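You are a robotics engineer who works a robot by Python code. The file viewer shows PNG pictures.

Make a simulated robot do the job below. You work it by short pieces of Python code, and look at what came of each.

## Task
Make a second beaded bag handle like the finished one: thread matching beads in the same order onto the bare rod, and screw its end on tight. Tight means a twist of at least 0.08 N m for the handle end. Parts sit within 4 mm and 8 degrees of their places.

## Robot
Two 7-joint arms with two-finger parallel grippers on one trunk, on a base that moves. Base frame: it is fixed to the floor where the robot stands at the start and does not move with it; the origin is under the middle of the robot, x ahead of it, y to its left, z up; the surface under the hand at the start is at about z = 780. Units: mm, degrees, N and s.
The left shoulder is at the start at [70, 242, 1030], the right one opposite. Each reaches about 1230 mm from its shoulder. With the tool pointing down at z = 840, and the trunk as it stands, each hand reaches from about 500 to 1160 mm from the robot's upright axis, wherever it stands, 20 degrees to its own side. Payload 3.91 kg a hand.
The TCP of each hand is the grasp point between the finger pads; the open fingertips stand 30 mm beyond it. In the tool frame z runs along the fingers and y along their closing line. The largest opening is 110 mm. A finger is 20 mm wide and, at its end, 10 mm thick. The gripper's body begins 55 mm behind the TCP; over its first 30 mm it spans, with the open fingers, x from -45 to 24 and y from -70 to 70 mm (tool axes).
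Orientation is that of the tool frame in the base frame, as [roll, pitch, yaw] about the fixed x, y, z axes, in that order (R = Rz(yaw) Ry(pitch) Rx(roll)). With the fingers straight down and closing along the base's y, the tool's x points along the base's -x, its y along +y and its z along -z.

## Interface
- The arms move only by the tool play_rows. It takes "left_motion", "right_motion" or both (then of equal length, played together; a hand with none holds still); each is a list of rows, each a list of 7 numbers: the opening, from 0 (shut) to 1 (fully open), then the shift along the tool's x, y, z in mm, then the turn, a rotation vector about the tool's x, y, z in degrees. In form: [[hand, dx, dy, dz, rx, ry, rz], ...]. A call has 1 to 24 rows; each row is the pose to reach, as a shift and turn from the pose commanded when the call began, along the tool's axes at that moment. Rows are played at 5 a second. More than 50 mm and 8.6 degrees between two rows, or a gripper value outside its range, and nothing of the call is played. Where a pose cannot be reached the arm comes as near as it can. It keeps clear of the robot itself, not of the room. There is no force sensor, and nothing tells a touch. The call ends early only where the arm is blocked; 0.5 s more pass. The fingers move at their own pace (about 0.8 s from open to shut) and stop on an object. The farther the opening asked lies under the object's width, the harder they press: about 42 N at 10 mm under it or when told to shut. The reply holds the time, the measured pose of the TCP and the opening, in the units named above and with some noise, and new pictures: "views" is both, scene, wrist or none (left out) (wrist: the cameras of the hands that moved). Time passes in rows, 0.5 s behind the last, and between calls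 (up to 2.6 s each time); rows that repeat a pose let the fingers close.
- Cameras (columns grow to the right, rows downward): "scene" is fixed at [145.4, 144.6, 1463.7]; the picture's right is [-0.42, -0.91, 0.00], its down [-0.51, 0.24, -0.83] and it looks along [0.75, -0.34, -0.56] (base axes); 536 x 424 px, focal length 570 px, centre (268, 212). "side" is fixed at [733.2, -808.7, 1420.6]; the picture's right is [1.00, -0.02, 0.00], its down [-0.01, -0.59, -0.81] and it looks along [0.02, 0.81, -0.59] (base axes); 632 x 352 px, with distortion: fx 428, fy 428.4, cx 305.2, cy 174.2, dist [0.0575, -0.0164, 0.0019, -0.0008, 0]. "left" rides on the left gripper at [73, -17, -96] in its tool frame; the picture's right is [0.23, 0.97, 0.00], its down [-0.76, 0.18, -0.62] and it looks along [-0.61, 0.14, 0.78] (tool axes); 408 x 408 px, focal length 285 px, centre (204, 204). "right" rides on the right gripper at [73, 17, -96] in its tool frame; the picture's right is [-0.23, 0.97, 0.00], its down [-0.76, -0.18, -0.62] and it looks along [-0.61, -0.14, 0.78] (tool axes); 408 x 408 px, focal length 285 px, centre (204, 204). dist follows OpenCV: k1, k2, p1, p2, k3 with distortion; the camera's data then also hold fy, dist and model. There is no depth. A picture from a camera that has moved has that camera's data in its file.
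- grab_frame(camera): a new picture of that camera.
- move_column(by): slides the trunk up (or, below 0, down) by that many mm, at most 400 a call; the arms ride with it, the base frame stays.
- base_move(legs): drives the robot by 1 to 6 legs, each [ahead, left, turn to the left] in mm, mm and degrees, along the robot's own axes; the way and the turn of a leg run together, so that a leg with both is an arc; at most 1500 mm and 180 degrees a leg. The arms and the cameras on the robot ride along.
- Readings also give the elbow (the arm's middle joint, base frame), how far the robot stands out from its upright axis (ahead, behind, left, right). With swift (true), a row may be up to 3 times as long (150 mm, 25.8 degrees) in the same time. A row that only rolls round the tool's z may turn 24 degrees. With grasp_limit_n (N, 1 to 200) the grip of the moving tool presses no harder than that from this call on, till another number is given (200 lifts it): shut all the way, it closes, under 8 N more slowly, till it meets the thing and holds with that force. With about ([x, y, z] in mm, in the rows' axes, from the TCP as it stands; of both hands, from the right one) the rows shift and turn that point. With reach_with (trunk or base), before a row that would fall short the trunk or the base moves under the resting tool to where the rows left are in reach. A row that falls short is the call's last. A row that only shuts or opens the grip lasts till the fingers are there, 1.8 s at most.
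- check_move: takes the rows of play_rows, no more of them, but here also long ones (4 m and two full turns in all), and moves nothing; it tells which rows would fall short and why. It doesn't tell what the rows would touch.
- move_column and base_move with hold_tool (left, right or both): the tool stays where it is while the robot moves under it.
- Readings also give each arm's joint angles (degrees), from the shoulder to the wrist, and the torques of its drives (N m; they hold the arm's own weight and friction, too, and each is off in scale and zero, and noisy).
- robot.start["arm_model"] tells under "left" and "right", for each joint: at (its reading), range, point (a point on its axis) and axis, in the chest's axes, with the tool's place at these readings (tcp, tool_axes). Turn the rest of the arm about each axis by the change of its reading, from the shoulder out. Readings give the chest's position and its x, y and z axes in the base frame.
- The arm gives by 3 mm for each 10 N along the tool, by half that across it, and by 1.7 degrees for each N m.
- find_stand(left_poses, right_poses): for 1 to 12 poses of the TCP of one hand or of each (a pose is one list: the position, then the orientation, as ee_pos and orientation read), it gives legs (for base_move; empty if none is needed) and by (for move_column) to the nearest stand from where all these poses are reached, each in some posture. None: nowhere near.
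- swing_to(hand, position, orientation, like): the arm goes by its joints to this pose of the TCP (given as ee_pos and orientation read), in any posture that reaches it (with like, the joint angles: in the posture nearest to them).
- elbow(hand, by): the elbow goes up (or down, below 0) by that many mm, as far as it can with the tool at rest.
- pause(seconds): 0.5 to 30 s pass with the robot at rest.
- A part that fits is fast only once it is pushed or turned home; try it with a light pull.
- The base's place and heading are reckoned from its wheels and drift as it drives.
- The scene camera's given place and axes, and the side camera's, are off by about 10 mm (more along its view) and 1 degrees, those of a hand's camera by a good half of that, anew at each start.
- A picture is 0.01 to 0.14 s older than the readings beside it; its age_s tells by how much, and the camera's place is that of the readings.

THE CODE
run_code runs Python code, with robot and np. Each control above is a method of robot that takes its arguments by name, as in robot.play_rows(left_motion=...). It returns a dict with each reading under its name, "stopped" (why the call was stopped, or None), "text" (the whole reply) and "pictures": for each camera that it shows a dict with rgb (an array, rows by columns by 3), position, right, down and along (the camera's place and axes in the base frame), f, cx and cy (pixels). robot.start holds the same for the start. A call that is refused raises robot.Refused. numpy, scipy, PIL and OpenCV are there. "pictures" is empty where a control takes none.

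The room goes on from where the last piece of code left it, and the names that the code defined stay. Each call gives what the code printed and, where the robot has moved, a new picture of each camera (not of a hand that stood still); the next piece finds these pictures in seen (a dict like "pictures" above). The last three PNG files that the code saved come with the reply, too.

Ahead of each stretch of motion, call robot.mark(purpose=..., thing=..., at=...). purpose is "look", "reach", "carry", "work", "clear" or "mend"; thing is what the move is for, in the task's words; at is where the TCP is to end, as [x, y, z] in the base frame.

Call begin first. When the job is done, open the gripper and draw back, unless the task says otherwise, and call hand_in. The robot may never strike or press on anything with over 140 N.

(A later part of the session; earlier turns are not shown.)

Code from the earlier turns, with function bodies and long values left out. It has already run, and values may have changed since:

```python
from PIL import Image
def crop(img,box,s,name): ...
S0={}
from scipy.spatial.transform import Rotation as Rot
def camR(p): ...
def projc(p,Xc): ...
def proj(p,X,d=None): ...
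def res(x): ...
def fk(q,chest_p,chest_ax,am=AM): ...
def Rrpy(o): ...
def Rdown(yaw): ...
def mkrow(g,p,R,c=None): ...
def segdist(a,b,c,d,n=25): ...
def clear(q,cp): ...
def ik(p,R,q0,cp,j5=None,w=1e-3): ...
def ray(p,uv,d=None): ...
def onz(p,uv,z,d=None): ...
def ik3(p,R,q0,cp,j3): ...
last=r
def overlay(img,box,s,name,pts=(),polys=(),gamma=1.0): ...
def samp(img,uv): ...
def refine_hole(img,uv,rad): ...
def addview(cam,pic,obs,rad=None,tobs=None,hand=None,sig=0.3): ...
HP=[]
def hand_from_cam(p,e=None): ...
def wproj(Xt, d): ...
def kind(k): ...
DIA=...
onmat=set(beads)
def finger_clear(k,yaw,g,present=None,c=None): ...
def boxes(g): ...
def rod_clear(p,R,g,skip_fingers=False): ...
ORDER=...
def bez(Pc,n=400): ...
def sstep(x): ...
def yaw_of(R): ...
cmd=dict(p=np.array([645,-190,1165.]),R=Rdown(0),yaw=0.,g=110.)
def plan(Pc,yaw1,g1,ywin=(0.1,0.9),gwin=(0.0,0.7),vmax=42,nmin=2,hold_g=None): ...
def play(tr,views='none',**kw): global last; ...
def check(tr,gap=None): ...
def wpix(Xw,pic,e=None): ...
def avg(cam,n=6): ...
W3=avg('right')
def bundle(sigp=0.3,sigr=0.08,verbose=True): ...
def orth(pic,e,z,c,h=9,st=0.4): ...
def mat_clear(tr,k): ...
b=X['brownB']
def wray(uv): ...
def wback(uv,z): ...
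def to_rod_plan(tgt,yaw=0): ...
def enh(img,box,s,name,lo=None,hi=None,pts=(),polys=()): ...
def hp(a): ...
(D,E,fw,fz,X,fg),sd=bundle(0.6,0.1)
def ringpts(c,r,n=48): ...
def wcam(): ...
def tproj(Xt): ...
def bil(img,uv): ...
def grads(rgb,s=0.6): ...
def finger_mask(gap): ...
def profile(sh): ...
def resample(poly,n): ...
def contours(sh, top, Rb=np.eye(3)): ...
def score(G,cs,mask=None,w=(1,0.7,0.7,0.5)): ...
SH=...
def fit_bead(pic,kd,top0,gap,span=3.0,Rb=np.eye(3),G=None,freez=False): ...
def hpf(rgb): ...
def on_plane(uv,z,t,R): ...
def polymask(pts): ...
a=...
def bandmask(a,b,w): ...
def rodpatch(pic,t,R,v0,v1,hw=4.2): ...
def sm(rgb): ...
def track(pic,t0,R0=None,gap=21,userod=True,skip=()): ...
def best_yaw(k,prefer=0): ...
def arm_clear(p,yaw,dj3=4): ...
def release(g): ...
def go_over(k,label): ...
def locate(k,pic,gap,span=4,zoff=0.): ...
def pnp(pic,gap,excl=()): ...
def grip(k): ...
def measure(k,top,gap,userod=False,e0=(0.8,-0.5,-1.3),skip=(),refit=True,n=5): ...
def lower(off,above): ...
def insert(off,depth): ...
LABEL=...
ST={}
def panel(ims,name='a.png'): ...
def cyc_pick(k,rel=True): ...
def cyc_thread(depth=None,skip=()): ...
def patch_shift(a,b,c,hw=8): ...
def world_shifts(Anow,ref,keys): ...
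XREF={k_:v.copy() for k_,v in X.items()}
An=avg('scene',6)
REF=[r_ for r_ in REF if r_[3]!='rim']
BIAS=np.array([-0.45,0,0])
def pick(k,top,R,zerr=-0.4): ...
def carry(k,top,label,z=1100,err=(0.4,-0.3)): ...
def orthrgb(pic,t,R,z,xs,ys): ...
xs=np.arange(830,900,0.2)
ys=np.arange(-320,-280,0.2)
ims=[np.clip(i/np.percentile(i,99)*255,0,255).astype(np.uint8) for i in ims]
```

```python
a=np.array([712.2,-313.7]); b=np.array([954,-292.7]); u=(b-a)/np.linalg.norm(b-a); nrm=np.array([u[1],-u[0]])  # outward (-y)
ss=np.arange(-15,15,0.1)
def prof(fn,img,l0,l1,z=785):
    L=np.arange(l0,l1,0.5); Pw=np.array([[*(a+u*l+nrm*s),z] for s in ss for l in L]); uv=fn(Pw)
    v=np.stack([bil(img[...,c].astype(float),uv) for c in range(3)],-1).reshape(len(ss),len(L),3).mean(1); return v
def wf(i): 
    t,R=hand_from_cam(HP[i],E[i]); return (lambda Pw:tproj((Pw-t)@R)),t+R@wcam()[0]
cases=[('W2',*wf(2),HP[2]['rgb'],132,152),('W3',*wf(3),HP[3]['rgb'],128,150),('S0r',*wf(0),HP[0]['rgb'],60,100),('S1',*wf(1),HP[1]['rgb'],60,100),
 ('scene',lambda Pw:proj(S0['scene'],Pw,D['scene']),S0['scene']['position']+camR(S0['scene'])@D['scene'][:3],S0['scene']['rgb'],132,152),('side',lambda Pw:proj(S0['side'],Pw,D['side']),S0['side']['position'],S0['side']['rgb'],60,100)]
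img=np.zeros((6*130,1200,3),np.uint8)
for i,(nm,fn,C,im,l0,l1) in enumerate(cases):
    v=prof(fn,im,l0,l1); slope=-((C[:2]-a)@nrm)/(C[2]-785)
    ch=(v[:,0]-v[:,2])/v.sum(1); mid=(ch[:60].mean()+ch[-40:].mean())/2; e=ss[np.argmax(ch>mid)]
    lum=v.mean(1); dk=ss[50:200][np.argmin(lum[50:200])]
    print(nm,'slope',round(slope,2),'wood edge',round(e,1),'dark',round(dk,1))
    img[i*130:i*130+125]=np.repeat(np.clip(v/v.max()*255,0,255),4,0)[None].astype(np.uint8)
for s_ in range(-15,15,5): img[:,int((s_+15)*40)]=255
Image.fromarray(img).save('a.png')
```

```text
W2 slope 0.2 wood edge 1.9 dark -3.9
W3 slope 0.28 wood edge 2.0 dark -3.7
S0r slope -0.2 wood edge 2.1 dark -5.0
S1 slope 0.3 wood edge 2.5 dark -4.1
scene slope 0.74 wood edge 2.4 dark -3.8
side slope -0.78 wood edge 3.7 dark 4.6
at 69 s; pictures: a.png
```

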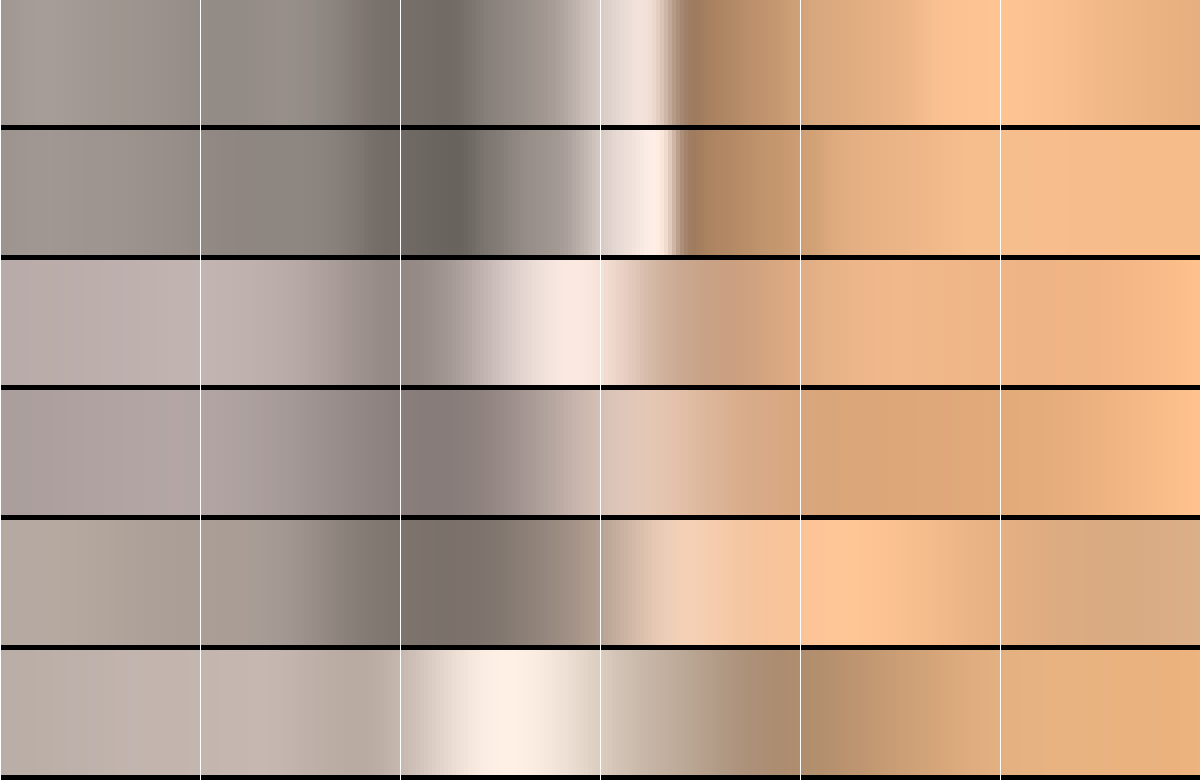

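```python
MC=np.array([[688.1,-50.2],[712.2,-315.3],[954,-294.3],[930.1,-30.4]])
def hem_margin(k,yaw,g):
    R=Rdown(yaw)[:2,:2]; Pc=np.array([[sx*10,sy*(g/2+10)] for sx in(1,-1) for sy in(1,-1)])@R.T+X[k][:2]; m=99; cen=MC.mean(0)
    for i in range(4):
        a,b=MC[i],MC[(i+1)%4]; n=np.array([(b-a)[1],-(b-a)[0]]); n/=np.linalg.norm(n); n*=np.sign((cen-a)@n)
        m=min(m,((Pc-a)@n).min()-3.8)
    return m
def best_yaw(k,prefer=0):
    g=DIA[kind(k)]+8; best=None
    for y in range(-85,96,5):
        fc=finger_clear(k,y,g); rc=min(rod_clear(np.r_[X[k][:2],816],Rdown(y),g))-9
        s=min(fc,8)*10+min(rc,28)*3-abs(y-prefer)*0.3+(30 if SH[kind(k)]['t']=='disc' and hem_margin(k,y,g)>1 else 0)
        if best is None or s>best[0]: best=(s,y,fc,rc)
    return best[1:]
def pick(k,top,R,zerr=-0.4):
    kd=kind(k); g=cmd['g']; d=(R@top)[:2]; p=cmd['p'].copy(); hm=hem_margin(k,cmd['yaw'],g)
    z=(819.0 if hm<0.8 else 817.0 if SH[kd]['t']=='disc' else 818.2)-np.clip(zerr-0.25,-1.2,0.0)
    p[:2]+=d
    tr=plan([[*p[:2],p[2]-12],[*p[:2],z]],cmd['yaw'],g,vmax=12)
    play(tr,views='wrist')
    Q=avg('right',4); pn=pnp(Q,g,excl=(k,))
    ze=pn[0][2] if pn[0] is not None and pn[1]>=3 else zerr-0.25
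    Rq=hand_from_cam(Q)[1]
    top,s,cs=fit_bead(Q,kd,np.array([0,0,cmd['p'][2]+ze-SH[kd]['ztop']]),g,3.5,Rq.T@Rdown(0))
    print('hem',round(hm,1),'before closing',top,round(s,2),pn)
    return Q,top,s,cs
MEANERR=np.array([0.0,-0.4])
def cyc_thread(depth=None,skip=()):
    k=ST['k']; top=ST['top']; h=SH[kind(k)]['h']
    carry(k,top,ST['label'],z=X['rodtop'][2]+7+top[2]+h)
    Hh,tp,off,t,cs=measure(k,top,ST['gap'],e0=(0.4,-0.2,-0.3),skip=skip); ST.update(tp=tp,off=off,Hh=Hh,t=t)
    ST['ims'].append(overlay(Hh['rgb'],(175,100,255,205),4.6,None,[],cs,gamma=0.7)); panel(ST['ims'])
    assert np.abs(off[:2]).max()<2.6 and np.abs(tp-top)[0]<0.8 and 4<off[2]<10
    cyc_insert(depth,skip)
def cyc_insert(depth=None,skip=()):
    k=ST['k']; h=SH[kind(k)]['h']; off=ST['off']; tp=ST['tp']
    e=(ST['t']-cmd['p'])[:2]-MEANERR
    insert(off-BIAS-np.r_[0.55*e,0],depth or max(15,h+6))
    Hh,tp2,off2,t,cs=measure(k,tp,ST['gap'],e0=(0,-0.3,-0.3),skip=skip,n=3); ST.update(off2=off2,H2=Hh)
    ST['ims'].append(overlay(Hh['rgb'],(175,120,255,205),5.6,None,[cs[4].mean(0)],[],gamma=0.7)); 
    ST['ims'].append(overlay(ST['stack']['rgb'],(305,230,350,385),3.1,None,gamma=0.8)); panel(ST['ims'])
for j in ORDER[4:]: y=best_yaw(j); print(j,np.round(y),round(hem_margin(j,y[0],DIA[kind(j)]+8),1))
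cyc_pick('goldF'); cyc_thread()
```

```text
goldF [ 0. 21. 43.] -10.0
pinkA [  0.  10. 174.] 25.1
tealC [ 0. 22. 48.] 20.4
greenB [  0.  10. 137.] 61.1
goldC [  0.  10. 148.] 49.3
black [-25.  21.  31.] 27.4
goldD [-75.  25. 172.] 2.4
greenA [ 45.   9. 154.] -10.0
tealA [  0.  10. 128.] 25.5
pinkB [ 40.   8. 184.] 25.0
goldA [ 30.   8. 177.] 24.0
tealD [-30.  24.  30.] -7.4
whiteA [ 0. 19. 74.] -4.6
goldB [-80.   8. 137.] 2.5
brownA [ -5.   9. 203.] 8.4
t=69.1 n=1 cmd=[ 603.44 -156.58 1058.91] y=0.0 err=[-0.  -1.2 -0.5] rot=[ 0.1 -0.2  0. ] gap=28.3 q=[99.6, 43.5, -123.2, 124.0, 79.7, -64.0, 81.1] stopped=None
goldF yaw 0 finger clear 21.2 rod clear [12.  9. 37.] [ 53. 245.] arm [ 85. 160.]
t=72.3 n=11 cmd=[710.55 -66.5  846.  ] y=0.0 err=[ 0.6 -0.6  0.2] rot=[-0.  -0.1 -0.1] gap=28.3 q=[82.9, 25.1, -124.3, 95.0, 77.5, -53.6, 76.2] stopped=None
hover [ 0.25  0.58 53.54] 1.21 (array([-0.31, -1.05, -0.36]), 3, 0.1)
t=73.6 n=4 cmd=[710.31 -65.95 819.61] y=0.0 err=[-1.3  0.1 -0.3] rot=[-0.1 -0.1 -0.1] gap=28.3 q=[80.8, 24.1, -124.8, 92.6, 76.6, -52.2, 75.9] stopped=None
hem -10.0 before closing [-0.82  0.52 26.9 ] 1.17 (None, 1)
t=74.7 n=1 cmd=[710.31 -65.95 819.61] y=0.0 err=[-1.2  0.3 -0.3] rot=[-0.2  0.2 -0.1] gap=20.1 q=[80.8, 24.1, -124.8, 92.5, 76.9, -52.5, 75.7] stopped=None
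carry clear [ 41. 223.] [23. 14. 13.]
t=78.8 n=15 cmd=[ 602.31 -155.87 1082.8 ] y=0.0 err=[ 0.1  0.6 -0.1] rot=[-0.1  0.2 -0.1] gap=20.1 q=[102.1, 43.7, -122.8, 124.8, 82.7, -65.1, 80.4] stopped=None
hand err [ 0.56 -0.45  0.16] far [ 0.56 -0.45  0.16] rot [-0.16  0.24 -0.06] ncc 0.992 -0.35 bead [-0.78  0.09 26.9 ] 1.25 bottom-tip [-0.47 -0.15  7.16]
t=80.4 n=5 cmd=[ 602.64 -155.75 1060.63] y=0.0 err=[ 1.1 -0.5  0.7] rot=[-0.1  0.2 -0.1] gap=20.1 q=[100.1, 43.2, -123.3, 123.9, 80.7, -64.2, 80.8] stopped=None
hand err [ 0.62 -0.73 -0.34] far [ 0.62 -0.73 -0.34] rot [-0.15  0.2  -0.07] ncc 0.993 0.46 bead [-0.74  0.06 26.9 ] 1.24 bottom-tip [ -0.1   -0.34 -15.51]
at 80 s; pictures: scene, side, a.png
```

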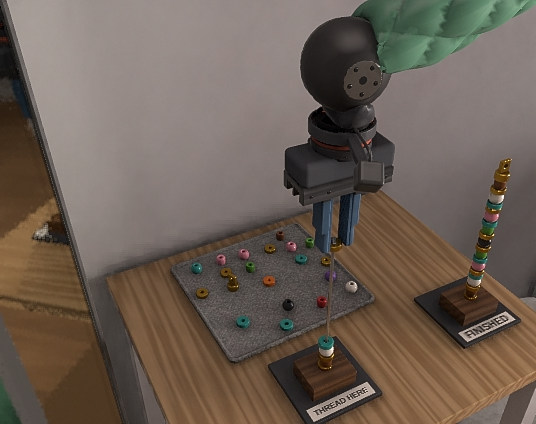

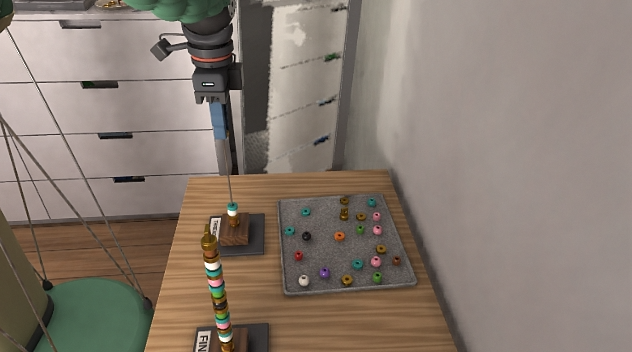

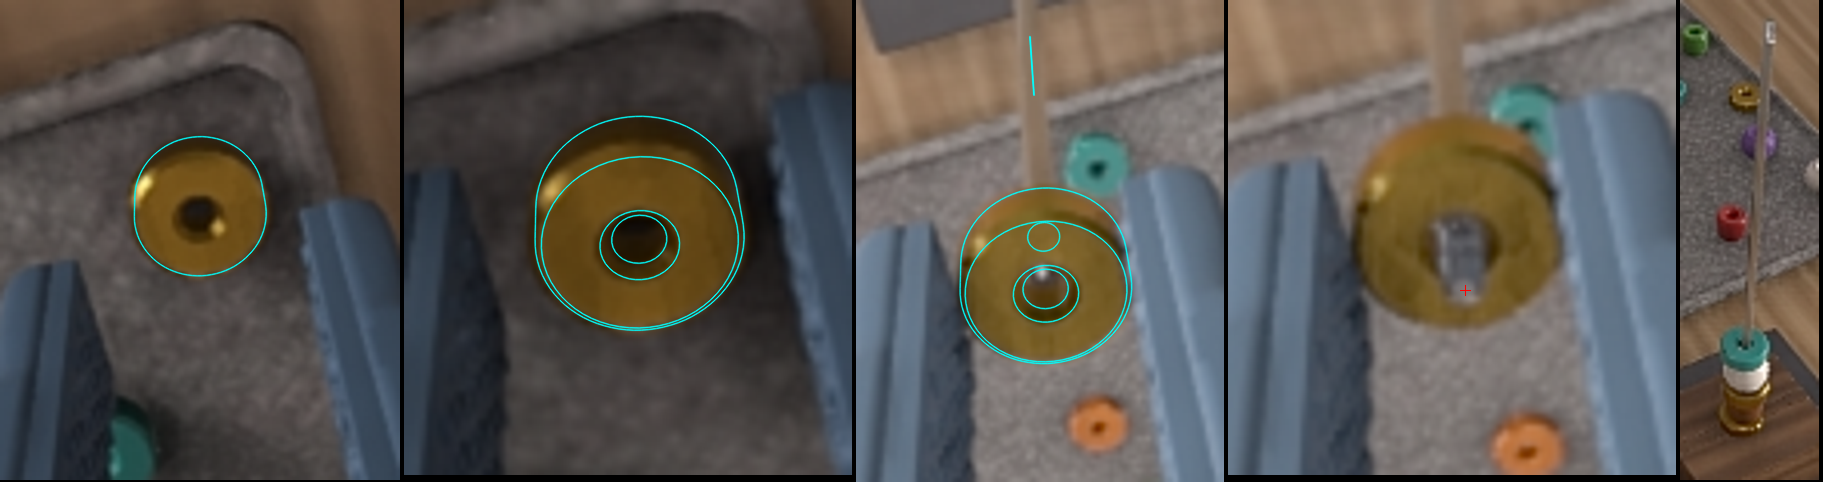

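```python
cyc_pick('pinkA'); cyc_thread()
```

```text
t=81.0 n=1 cmd=[ 602.64 -155.75 1060.63] y=0.0 err=[ 1.5 -0.1  0.4] rot=[-0.1  0.3 -0.1] gap=26.9 q=[100.0, 43.2, -123.3, 123.8, 80.8, -64.2, 80.7] stopped=None
pinkA yaw 0 finger clear 10.1 rod clear [11. 11. 26.] [ 60. 202.] arm [227. 177.]
t=84.9 n=15 cmd=[ 901.25 -158.9   846.  ] y=0.0 err=[ 0.   0.5 -0.2] rot=[-0.2  0.3 -0.1] gap=26.9 q=[79.7, 23.1, -118.8, 66.6, 93.8, -56.0, 45.0] stopped=None
hover [-1.23 -0.24 44.96] 1.18 (array([-1.42, -0.01, -0.74]), 7, 0.36)
t=86.1 n=4 cmd=[ 902.2  -159.28  819.19] y=0.0 err=[-0.6 -1.4  0.7] rot=[-0.1  0.3 -0.1] gap=26.9 q=[77.3, 22.1, -118.1, 63.7, 93.4, -55.2, 43.6] stopped=None
hem 25.1 before closing [-0.12  1.49 19.25] 1.1 (array([-1.29, -1.4 ,  0.36]), 5, 0.23)
t=87.3 n=1 cmd=[ 902.2  -159.28  819.19] y=0.0 err=[-0.7 -0.1  1.4] rot=[0. 0. 0.] gap=19.1 q=[77.4, 22.3, -118.1, 64.0, 93.2, -54.9, 43.9] stopped=None
carry clear [ 36. 215.] [21. 14. 13.]
t=91.9 n=18 cmd=[ 603.01 -155.87 1083.45] y=0.0 err=[-1.2 -0.   0.2] rot=[-0.  -0.  -0.1] gap=19.1 q=[101.4, 43.9, -122.5, 124.8, 81.9, -65.1, 80.6] stopped=None
hand err [-0.63 -0.49 -0.29] far [-0.63 -0.49 -0.29] rot [-0.02  0.04 -0.05] ncc 0.992 0.56 bead [-1.45 -0.14 19.25] 1.2 bottom-tip [-0.17 -0.34  6.71]
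Traceback (most recent call last):
  File "code39", line 1, in <module>
    cyc_pick('pinkA'); cyc_thread()
                       ~~~~~~~~~~^^
  File "code38", line 34, in cyc_thread
    assert np.abs(off[:2]).max()<2.6 and np.abs(tp-top)[0]<0.8 and 4<off[2]<10
           ^^^^^^^^^^^^^^^^^^^^^^^^^^^^^^^^^^^^^^^^^^^^^^^^^^^^^^^^^^^^^^^^^^^
AssertionError
at 92 s; pictures: scene, right, side, a.png
```

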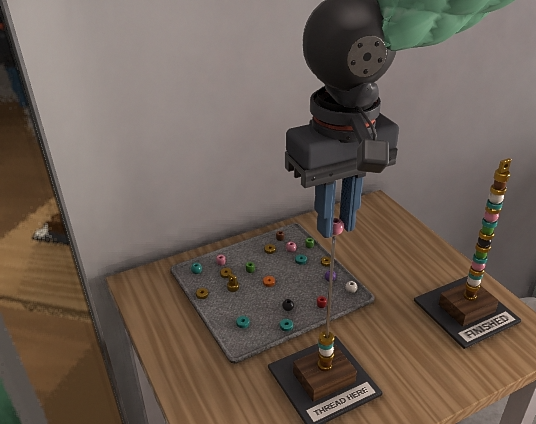

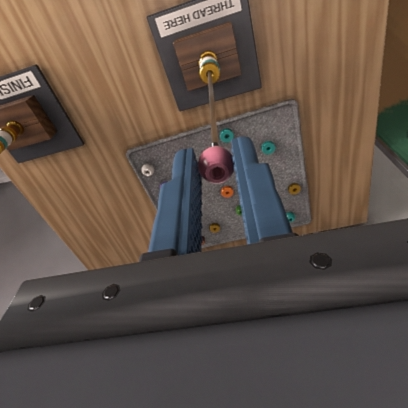

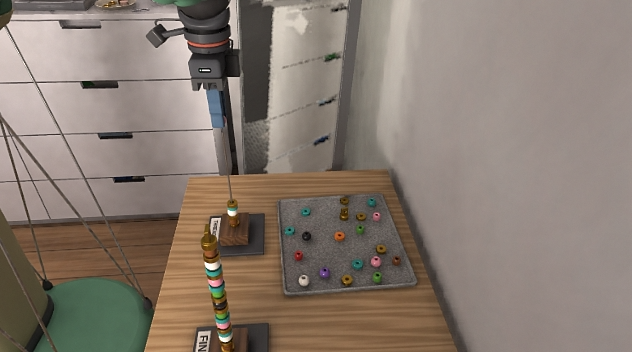

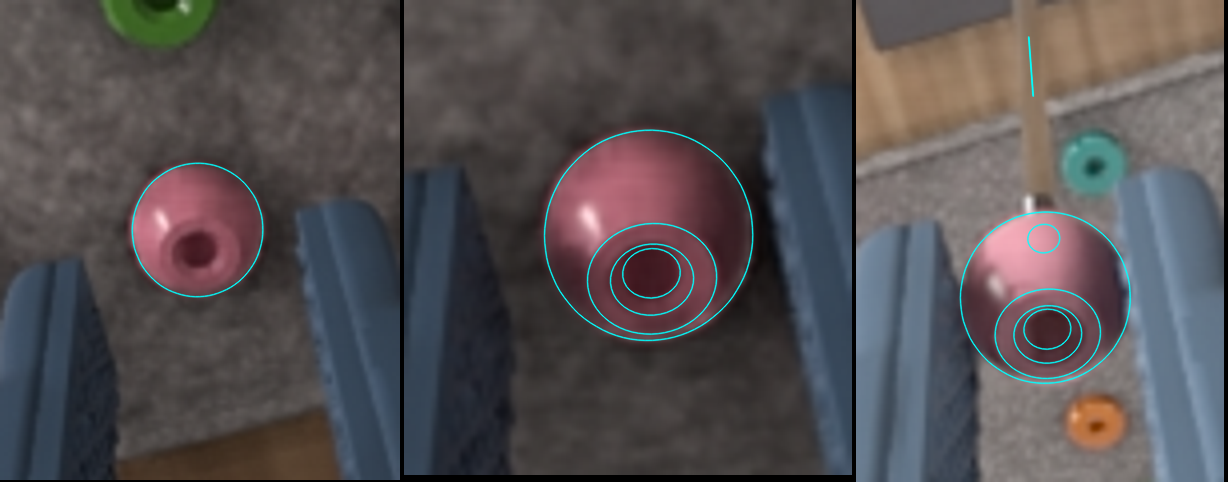

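```python
def measure(k,top,gap,userod=False,e0=(0.8,-0.5,-1.3),skip=(),refit=True,n=5):
    Hh=avg('right',n); kd=kind(k); t,R,far,nf,ncc=track(Hh,cmd['p']+e0,gap=gap,userod=userod,skip=skip)
    if refit: tp,s,cs=fit_bead(Hh,kd,np.array([top[0],0,top[2]]),gap,2.0)
    else: tp,s,cs=top,0,contours(SH[kd],top)
    off=t+R@(tp+[0,0,SH[kd]['h']])-X['rodtop']
    print('hand err',(t-cmd['p']).round(2),'rot',np.degrees(Rot.from_matrix(R@Rdown(0).T).as_rotvec()).round(2),'ncc',round(nf,3),'bead',tp.round(2),round(s,2),'bottom-tip',off.round(2))
    assert nf>0.93
    ring=tproj((ringpts(X['rodtop'],2)-t)@R); line=tproj((np.array([X['rodtop']-[0,0,dz] for dz in(45,70)])-t)@R)
    return Hh,tp,off,t,cs+[ring,line]
def cyc_thread(depth=None,skip=()):
    k=ST['k']; h=SH[kind(k)]['h']
    Gp=avg('right',3); top,s,_=fit_bead(Gp,kind(k),np.array([ST['top'][0],0,ST['top'][2]]),ST['gap'],2.0); print('gripped',top.round(2),round(s,2)); ST['top']=top
    carry(k,top,ST['label'],z=X['rodtop'][2]+7+top[2]+h)
    Hh,tp,off,t,cs=measure(k,top,ST['gap'],e0=(0.2,-0.3,-0.2),skip=skip); ST.update(tp=tp,off=off,Hh=Hh,t=t)
    ST['ims'].append(overlay(Hh['rgb'],(175,100,255,205),4.6,None,[],cs,gamma=0.7)); panel(ST['ims'])
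    assert np.abs(off[:2]).max()<2.6 and np.abs(tp-top)[0]<0.8 and 4<off[2]<10
    cyc_insert(depth,skip)
cyc_insert()
```

```text
t=93.4 n=6 cmd=[ 602.38 -155.58 1054.94] y=0.0 err=[-1.4 -0.6  0.9] rot=[-0.  -0.  -0.1] gap=19.1 q=[99.7, 43.0, -123.8, 123.8, 79.8, -63.5, 81.2] stopped=None
hand err [-0.39 -0.71  0.27] rot [-0.02  0.04 -0.06] ncc 0.992 bead [-1.46 -0.16 19.25] 1.14 bottom-tip [ -0.55  -0.29 -21.24]
at 93 s; pictures: scene, right, side, a.png
```

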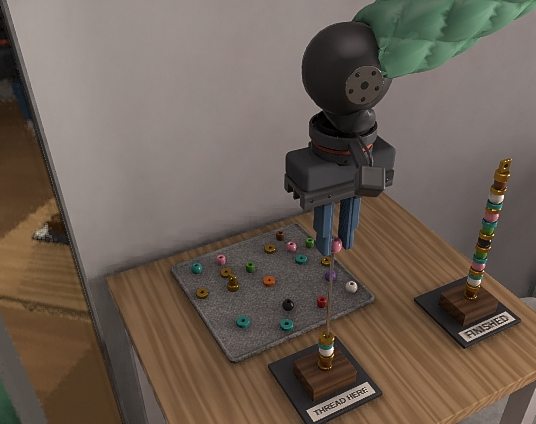

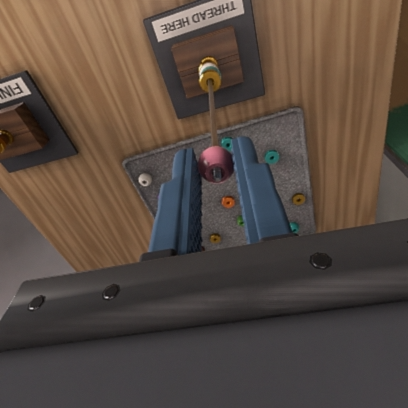

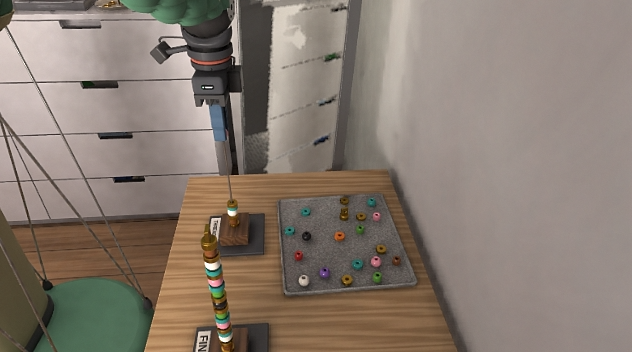

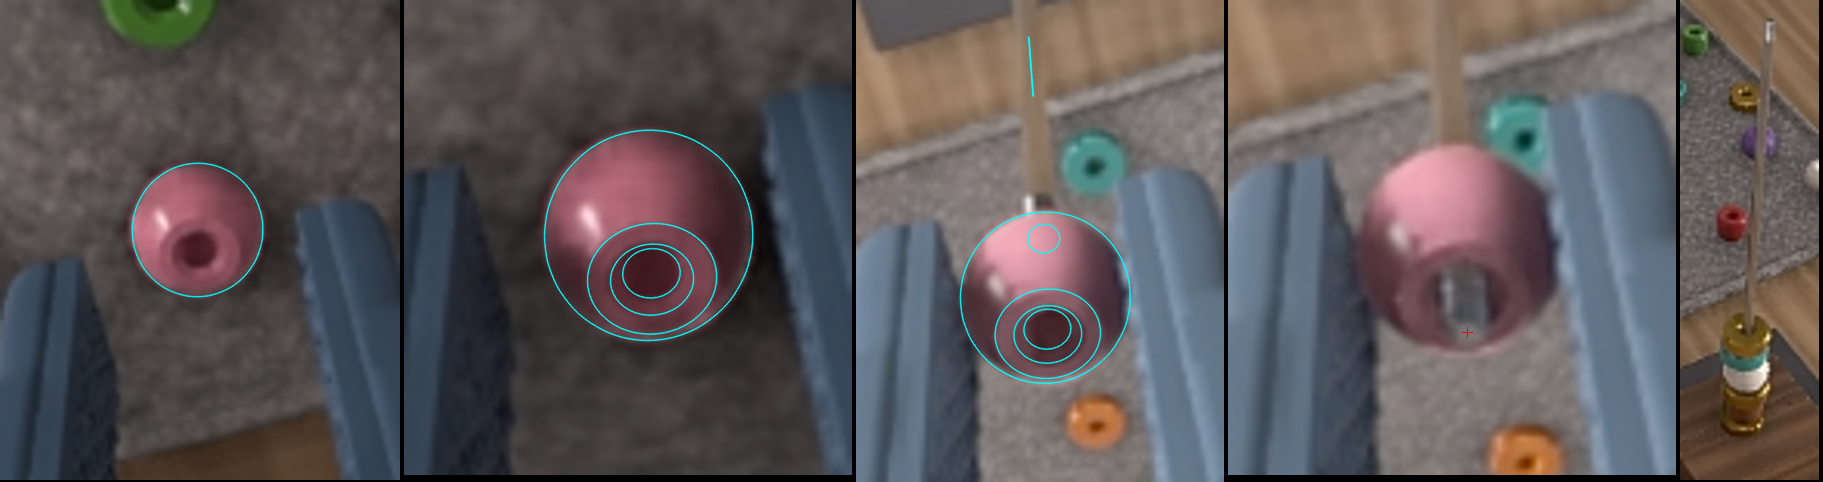

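```python
cyc_pick('tealC'); cyc_thread()
```

```text
t=94.2 n=1 cmd=[ 602.38 -155.58 1054.94] y=0.0 err=[ 0.  -0.4  1. ] rot=[ 0.   0.1 -0.1] gap=28.8 q=[99.7, 43.0, -123.8, 123.8, 79.9, -63.5, 81.1] stopped=None
tealC yaw 0 finger clear 31.9 rod clear [12. 10. 31.] [ 53. 226.] arm [119. 159.]
t=97.5 n=12 cmd=[752.13 -94.13 846.  ] y=0.0 err=[-0.4  2.2  0.8] rot=[ 0.   0.1 -0.1] gap=28.8 q=[82.8, 26.0, -123.6, 90.2, 81.2, -53.3, 69.3] stopped=None
hover [-0.53 -0.51 52.97] 1.07 (array([-0.9 ,  0.03, -0.93]), 3, 0.12)
t=98.7 n=4 cmd=[752.48 -94.69 818.18] y=0.0 err=[ 0.8 -0.1  0.9] rot=[ 0.   0.2 -0.1] gap=28.8 q=[80.4, 25.3, -123.5, 87.5, 80.5, -52.3, 68.3] stopped=None
hem 20.4 before closing [ 1.1   1.76 24.9 ] 1.01 (array([-0.12, -1.53, -0.8 ]), 2, 0.11)
t=99.8 n=1 cmd=[752.48 -94.69 818.18] y=0.0 err=[0.8 0.2 1.4] rot=[-0.2  0.4  0. ] gap=20.3 q=[80.4, 25.2, -123.4, 87.4, 80.7, -52.5, 68.1] stopped=None
gripped [ 1.49  0.07 24.9 ] 0.96
carry clear [ 40. 220.] [21. 12. 11.]
t=103.8 n=15 cmd=[ 604.61 -155.87 1080.5 ] y=0.0 err=[-1.  -0.2  0.1] rot=[-0.   0.3  0. ] gap=20.3 q=[101.4, 43.8, -122.5, 124.5, 82.3, -65.2, 80.2] stopped=None
hand err [-0.11 -0.9   0.55] rot [-0.05  0.21 -0.03] ncc 0.992 bead [ 1.71 -0.08 24.9 ] 1.2 bottom-tip [-1.3  -0.71  7.56]
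t=105.0 n=5 cmd=[ 605.41 -155.44 1057.94] y=0.0 err=[-0.1  0.6 -0.1] rot=[-0.   0.3  0. ] gap=20.3 q=[100.1, 42.9, -123.6, 123.5, 80.7, -63.7, 80.7] stopped=None
hand err [-0.27 -0.15 -0.56] rot [-0.07  0.2  -0.02] ncc 0.992 bead [ 1.92  0.19 24.9 ] 1.21 bottom-tip [ -0.87   0.73 -16.11]
at 105 s; pictures: scene, right, side, a.png
```

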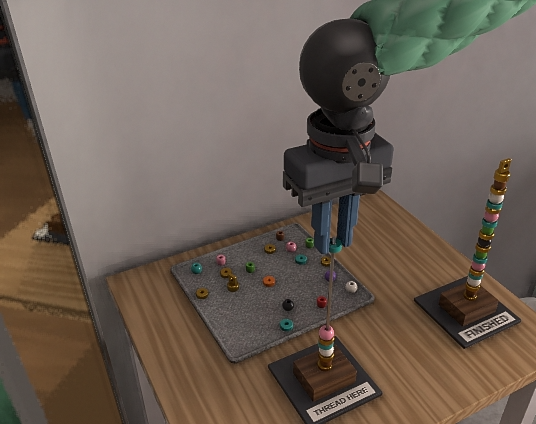

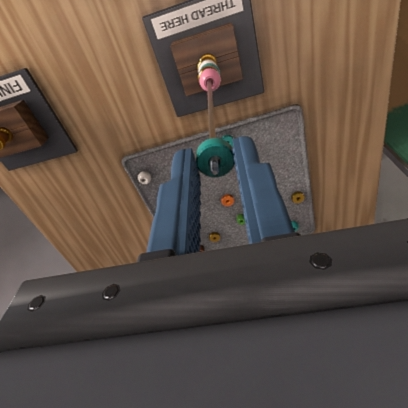

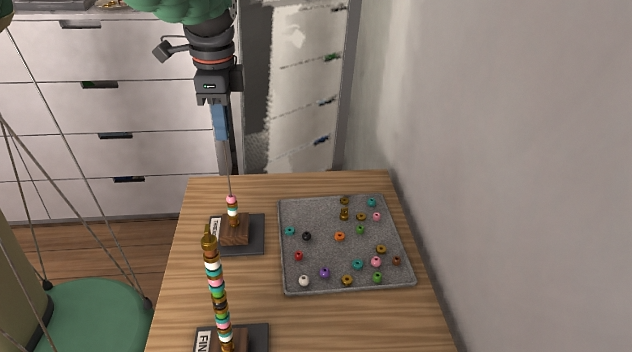

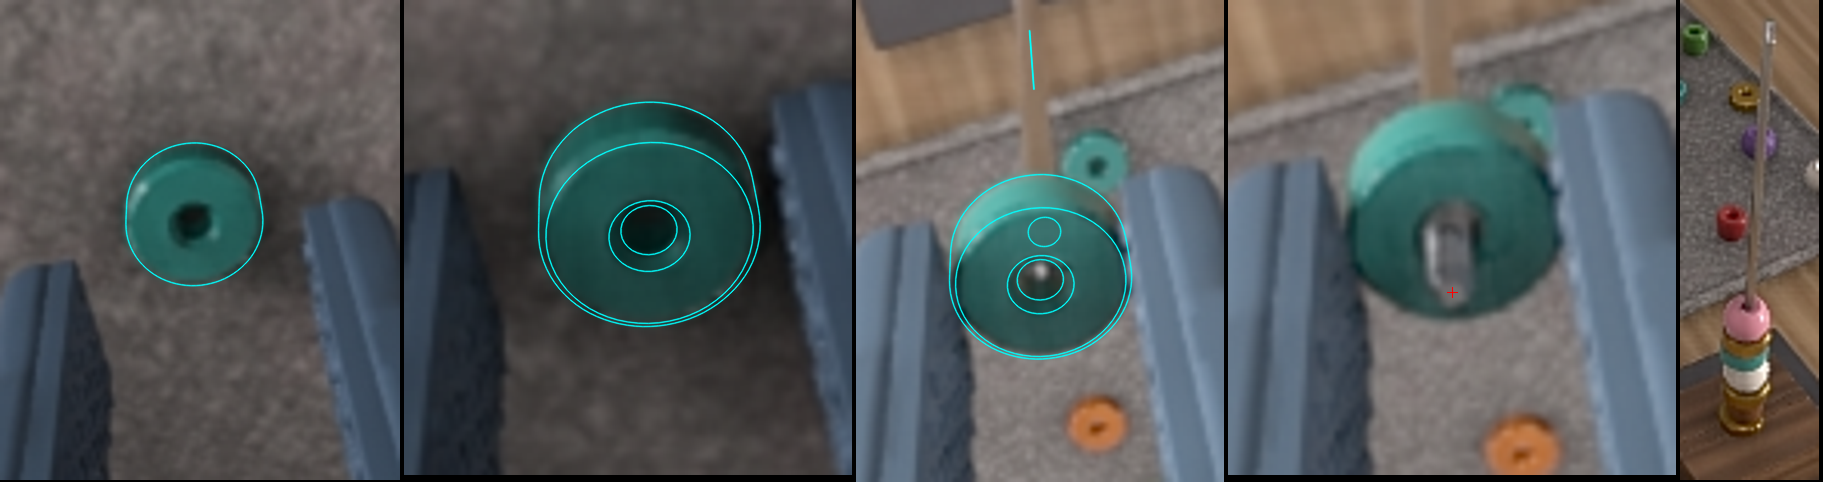

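```python
MEANPICK=np.array([-0.8,-0.75])
def pick(k,top,R,zerr=-0.4):
    kd=kind(k); g=cmd['g']; d=(R@top)[:2]; p=cmd['p'].copy(); hm=hem_margin(k,cmd['yaw'],g)
    e=X[k][:2]-p[:2]-d; d=d+0.7*np.clip(e-MEANPICK,-1.2,1.2)
    z=(819.0 if hm<0.8 else 817.0 if SH[kd]['t']=='disc' else 818.2)-np.clip(0.5*zerr-0.3,-1.2,0.0)
    p[:2]+=d
    tr=plan([[*p[:2],p[2]-12],[*p[:2],z]],cmd['yaw'],g,vmax=12)
    play(tr,views='wrist')
    Q=avg('right',4); pn=pnp(Q,g,excl=(k,))
    ze=pn[0][2] if pn[0] is not None and pn[1]>=2 else 0.4*zerr-0.3
    Rq=hand_from_cam(Q)[1]
    top,s,cs=fit_bead(Q,kd,np.array([0,0,cmd['p'][2]+ze-SH[kd]['ztop']]),g,3.5,Rq.T@Rdown(0))
    print('hem',round(hm,1),'before closing',top,round(s,2),pn)
    return Q,top,s,cs
def cyc_insert(depth=None,skip=()):
    k=ST['k']; h=SH[kind(k)]['h']; off=ST['off']; tp=ST['tp']
    e=(ST['t']-cmd['p'])[:2]-MEANERR
    insert(off-BIAS-np.r_[np.array([0.55,0.8])*e,0],depth or max(15,h+6))
    Hh,tp2,off2,t,cs=measure(k,tp,ST['gap'],e0=(0,-0.3,-0.3),skip=skip,n=3); ST.update(off2=off2,H2=Hh)
    ST['ims'].append(overlay(Hh['rgb'],(175,120,255,205),5.6,None,[cs[4].mean(0)],[],gamma=0.7)); 
    ST['ims'].append(overlay(ST['stack']['rgb'],(305,230,350,385),3.1,None,gamma=0.8)); panel(ST['ims'])
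MEANERR=np.array([-0.05,-0.45])
cyc_pick('greenB'); cyc_thread()
```

```text
t=105.7 n=1 cmd=[ 605.41 -155.44 1057.94] y=0.0 err=[0.4 0.6 0.4] rot=[-0.   0.4  0. ] gap=25.9 q=[100.1, 42.9, -123.6, 123.5, 80.8, -63.7, 80.6] stopped=None
greenB yaw 0 finger clear 10.5 rod clear [10. 11. 31.] [ 67. 203.] arm [210. 167.]
t=110.4 n=14 cmd=[ 864.98 -156.04  846.  ] y=0.0 err=[-0.6 -0.8 -0.4] rot=[-0.  -0.1 -0.1] gap=25.8 q=[81.2, 25.5, -120.9, 74.0, 90.9, -54.2, 50.7] stopped=None
hover [-1.66  1.89 46.38] 0.98 (array([-2.35, -1.99, -1.42]), 5, 0.23)
t=111.9 n=4 cmd=[ 865.85 -155.15  819.21] y=0.0 err=[-0.4  1.4 -0.9] rot=[-0.1  0.2  0. ] gap=25.9 q=[78.9, 24.3, -120.3, 71.0, 90.8, -53.7, 49.4] stopped=None
hem 61.1 before closing [ 0.15 -0.53 20.59] 0.92 (array([-1.52, -0.75, -0.42]), 3, 0.14)
t=113.1 n=1 cmd=[ 865.85 -155.15  819.21] y=0.0 err=[-0.3  1.5 -0.6] rot=[0. 0. 0.] gap=15.6 q=[78.9, 24.4, -120.2, 71.1, 90.6, -53.4, 49.5] stopped=None
gripped [ 0.16 -0.09 20.59] 1.02
carry clear [ 37. 215.] [21. 14. 13.]
t=117.7 n=17 cmd=[ 603.29 -155.87 1082.69] y=0.0 err=[-1.   0.9  0.9] rot=[ 0.1  0.1 -0. ] gap=15.6 q=[102.0, 43.8, -122.6, 124.9, 82.6, -65.1, 80.4] stopped=None
hand err [-0.27 -0.19  0.65] rot [ 0.06  0.07 -0.05] ncc 0.994 bead [ 0.13  0.07 20.59] 1.32 bottom-tip [-1.12  0.22  7.65]
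t=119.2 n=6 cmd=[ 603.84 -155.88 1055.33] y=0.0 err=[ 0.8  0.4 -0.8] rot=[ 0.1  0.1 -0.1] gap=15.6 q=[99.5, 42.9, -123.6, 123.5, 79.9, -63.5, 81.1] stopped=None
hand err [-0.07  0.15 -0.3 ] rot [ 0.07  0.04 -0.05] ncc 0.992 bead [ 0.08  0.13 20.59] 1.31 bottom-tip [ -0.31   0.62 -20.65]
at 119 s; pictures: scene, right, side, a.png
```

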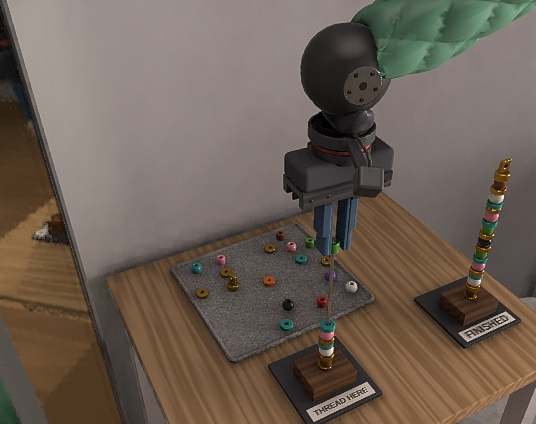

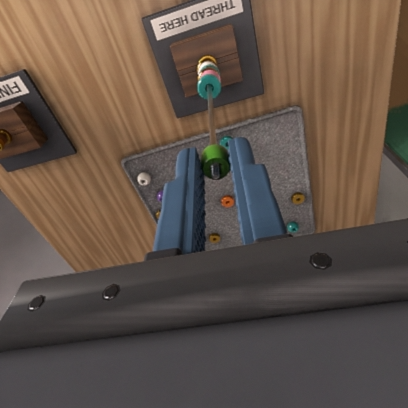

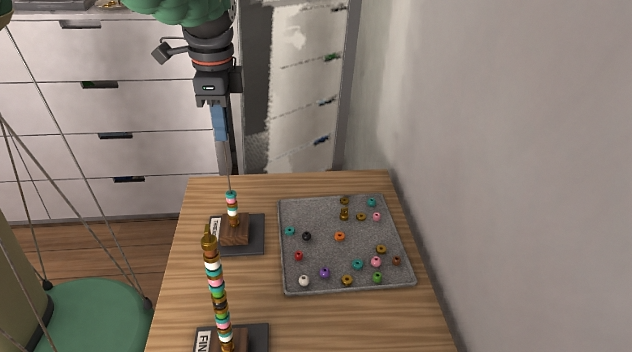

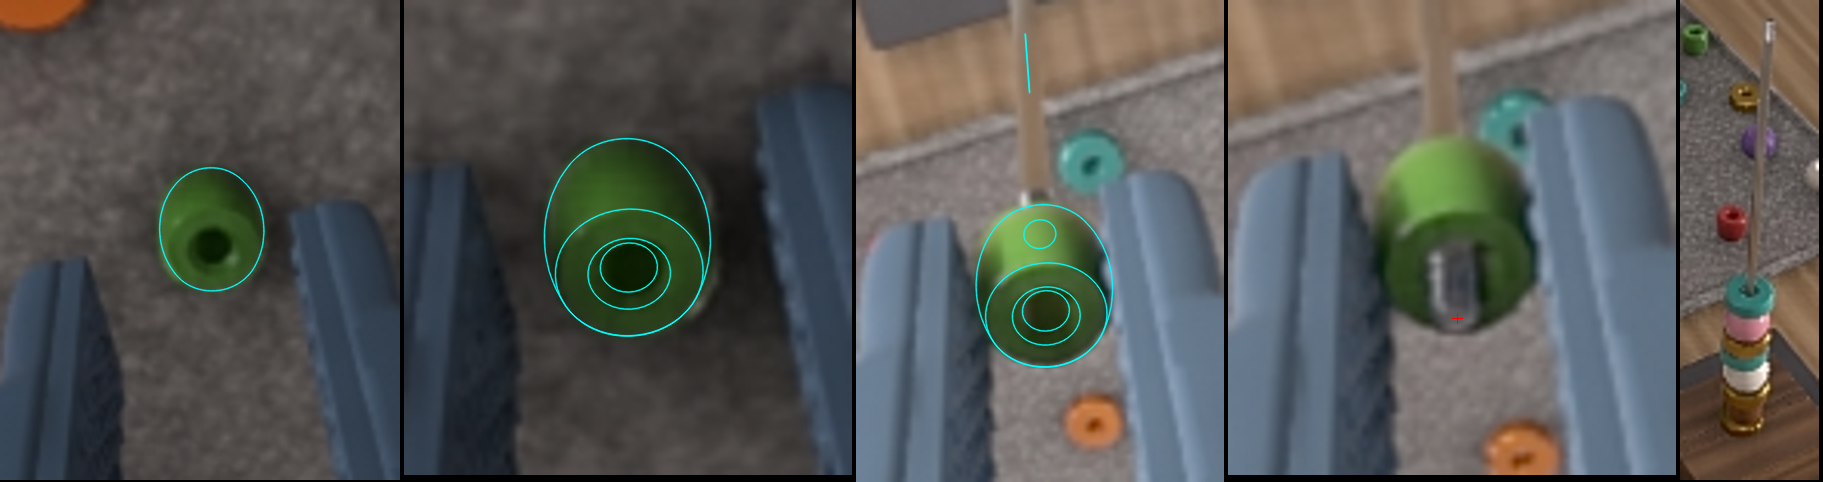

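```python
cyc_pick('goldC'); cyc_thread()
```

```text
t=119.8 n=1 cmd=[ 603.84 -155.88 1055.33] y=0.0 err=[ 0.8 -0.  -1. ] rot=[ 0.1  0.1 -0.1] gap=28.5 q=[99.4, 43.0, -123.7, 123.5, 79.9, -63.4, 81.0] stopped=None
goldC yaw 0 finger clear 17.1 rod clear [12. 11. 23.] [ 55. 210.] arm [200. 187.]
t=123.8 n=15 cmd=[ 872.74 -113.06  846.  ] y=0.0 err=[ 0.1  0.6 -0.7] rot=[ 0.1  0.1 -0. ] gap=28.5 q=[80.4, 21.8, -119.7, 71.2, 91.6, -55.4, 51.5] stopped=None
hover [-0.68  0.36 53.2 ] 1.16 (array([-0.89, -0.91, -0.7 ]), 3, 0.24)
t=125.0 n=4 cmd=[ 873.02 -112.75  817.65] y=0.0 err=[-1.4 -1.3  1.9] rot=[ 0.1  0.2 -0. ] gap=28.5 q=[78.1, 20.8, -119.2, 68.5, 91.0, -54.5, 50.5] stopped=None
hem 49.3 before closing [-0.93  0.36 25.8 ] 1.13 (array([-1.31, -0.84,  0.25]), 2, 0.23)
t=126.2 n=1 cmd=[ 873.02 -112.75  817.65] y=0.0 err=[-1.1 -0.9  2.1] rot=[-0.3  0.  -0. ] gap=20.2 q=[78.7, 20.4, -120.4, 68.6, 91.4, -54.0, 50.8] stopped=None
gripped [-0.55  0.22 25.8 ] 1.06
carry clear [ 36. 217.] [20. 13. 12.]
t=130.6 n=17 cmd=[ 602.58 -155.87 1081.7 ] y=0.0 err=[ 0.5 -0.8 -0.2] rot=[-0.1  0.3  0. ] gap=20.2 q=[102.1, 43.6, -123.1, 124.7, 82.7, -64.9, 80.3] stopped=None
hand err [ 0.55 -0.63 -0.55] rot [-0.09  0.27  0.  ] ncc 0.993 bead [-0.4   0.02 25.8 ] 1.26 bottom-tip [-0.61 -0.36  6.45]
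t=132.0 n=5 cmd=[ 603.07 -155.65 1060.25] y=0.0 err=[-0.7  0.6 -0.2] rot=[-0.1  0.3  0. ] gap=20.2 q=[100.2, 43.1, -123.5, 123.9, 80.8, -64.0, 80.8] stopped=None
hand err [-0.13 -0.09 -0.71] rot [-0.11  0.28  0.01] ncc 0.992 bead [-0.39  0.02 25.8 ] 1.23 bottom-tip [ -0.81   0.39 -15.16]
at 132 s; pictures: scene, right, side, a.png
```

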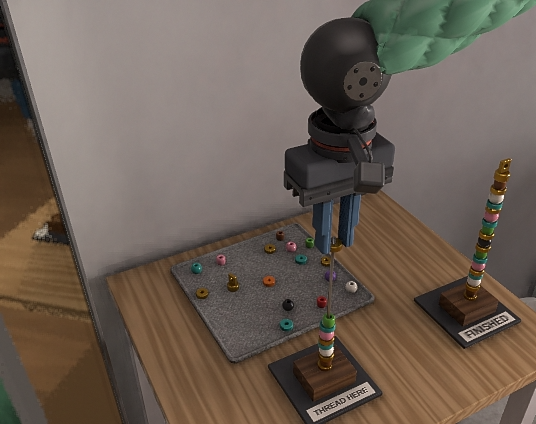

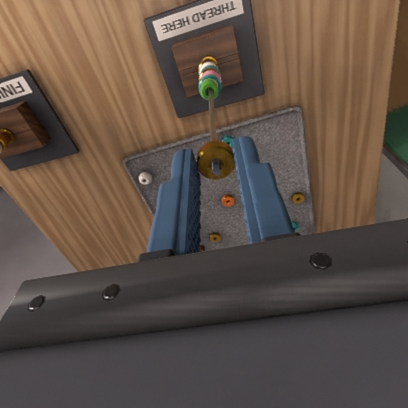

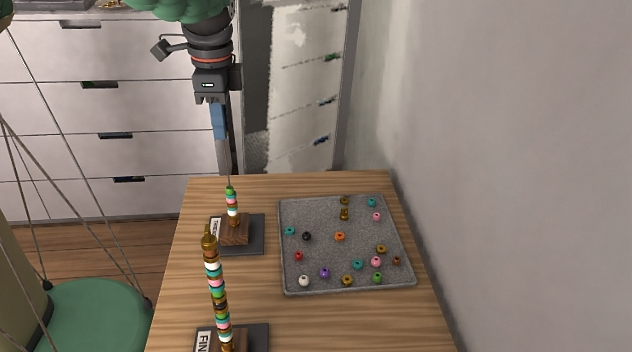

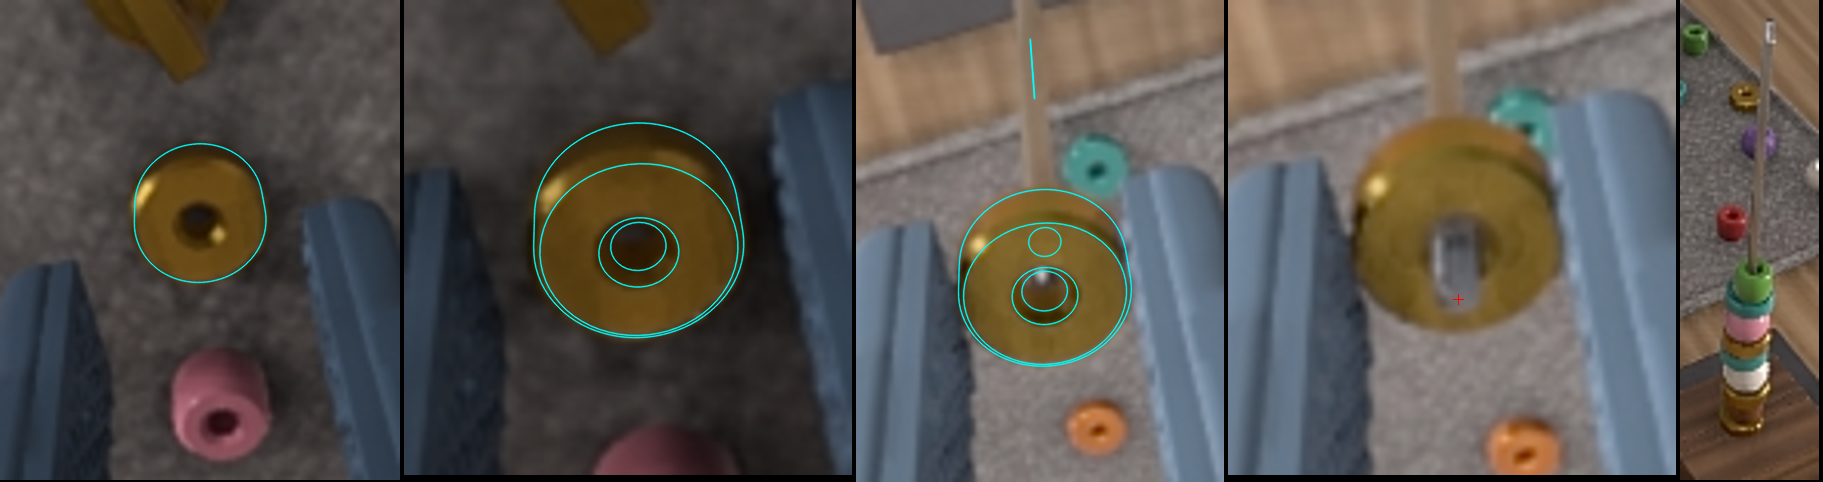

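```python
_avg=avg; ALL=[]
def avg(cam,n=6):
    d=_avg(cam,n)
    if cam=='right': ALL.append((dict(cmd),ST.get('k'),d))
    return d
def cyc_pick(k,rel=True,smin=0.72):
    n=ORDER.index(k)+1; ST.clear(); ST.update(k=k,label=f'bead {n} ({LABEL[kind(k)]})',ims=[])
    g=DIA[kind(k)]+8
    if rel: release(max(g,last['right_finger_gap']+6))
    go_over(k,ST['label'])
    cyc_pick2(smin)
def cyc_pick2(smin=0.72):
    k=ST['k']; g=cmd['g']
    P1=avg('right',4); pn=pnp(P1,g); ze=pn[0][2] if pn[0] is not None and pn[1]>=3 else -0.6
    top,s,cs,R=locate(k,P1,g,zoff=ze); print('hover',top.round(2),round(s,2),pn)
    ST['ims']=[overlay(P1['rgb'],(165,85,265,205),4,None,[],cs[:1])]
    ST['stack']=avg('scene',3)
    panel(ST['ims'])
    assert s>smin and np.abs(top[:2]).max()<3.6
    Q,top,s,cs=pick(k,top,R,ze); ST['top']=top
    ST['ims'].append(overlay(Q['rgb'],(175,120,255,205),5.6,None,[],cs,gamma=0.8)); panel(ST['ims'])
    assert abs(top[1])<2.2 and abs(top[0])<2.8 and s>smin
    ST['gap']=grip(k)
    assert abs(ST['gap']-DIA[kind(k)])<2
cyc_pick('black'); cyc_thread()
```

```text
t=132.6 n=1 cmd=[ 603.07 -155.65 1060.25] y=0.0 err=[-0.4  0.6  0.3] rot=[-0.1  0.3  0. ] gap=27.1 q=[100.2, 43.1, -123.4, 123.8, 80.9, -64.0, 80.7] stopped=None
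black yaw -25 finger clear 21.4 rod clear [11. 12. 34.] [ 35. 194.] arm [140. 120.]
t=135.3 n=12 cmd=[ 751.8  -173.55  846.  ] y=-25.0 err=[-0.  -0.5 -1.1] rot=[ 0.13  0.05 -0.1 ] gap=27.1 q=[83.5, 32.8, -124.6, 92.1, 80.9, -52.0, 89.3] stopped=None
hover [-0.45  0.68 45.36] 1.05 (array([-1.31, -1.02, -0.64]), 3, 0.08)
t=136.4 n=4 cmd=[ 752.14 -173.23  818.82] y=-25.0 err=[-0.4 -1.7  0.6] rot=[ 0.04  0.09 -0.1 ] gap=27.1 q=[81.2, 32.0, -124.4, 89.8, 80.1, -51.0, 88.8] stopped=None
hem 27.4 before closing [-0.38  1.51 18.26] 0.96 (None, 1)
t=137.6 n=1 cmd=[ 752.14 -173.23  818.82] y=-25.0 err=[-0.6 -1.3  0.9] rot=[ 0.22  0.23 -0.1 ] gap=18.7 q=[81.2, 32.0, -124.3, 89.7, 80.3, -51.1, 88.6] stopped=None
gripped [-0.51 -0.3  18.26] 0.99
carry clear [ 34. 198.] [23. 14. 13.]
t=141.1 n=15 cmd=[ 602.62 -155.87 1082.46] y=0.0 err=[-0.1  1.3 -0.2] rot=[ 0.1 -0.2  0. ] gap=19.0 q=[101.7, 43.8, -122.6, 124.9, 82.0, -65.0, 80.6] stopped=None
hand err [ 0.04 -0.36  0.4 ] rot [ 0.02 -0.15  0.01] ncc 0.992 bead [-0.49  0.03 18.26] 1.4 bottom-tip [-0.74 -0.02  7.4 ]
t=142.5 n=6 cmd=[ 602.96 -155.78 1053.26] y=0.0 err=[ 0.5 -0.1 -0.9] rot=[ 0.1 -0.   0. ] gap=19.0 q=[99.8, 42.9, -124.0, 123.7, 79.9, -63.3, 81.2] stopped=None
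hand err [-0.21 -0.15 -0.64] rot [ 0.    0.   -0.01] ncc 0.992 bead [-0.63 -0.01 18.26] 1.34 bottom-tip [ -0.61   0.24 -22.84]
at 143 s; pictures: scene, right, side, a.png
```

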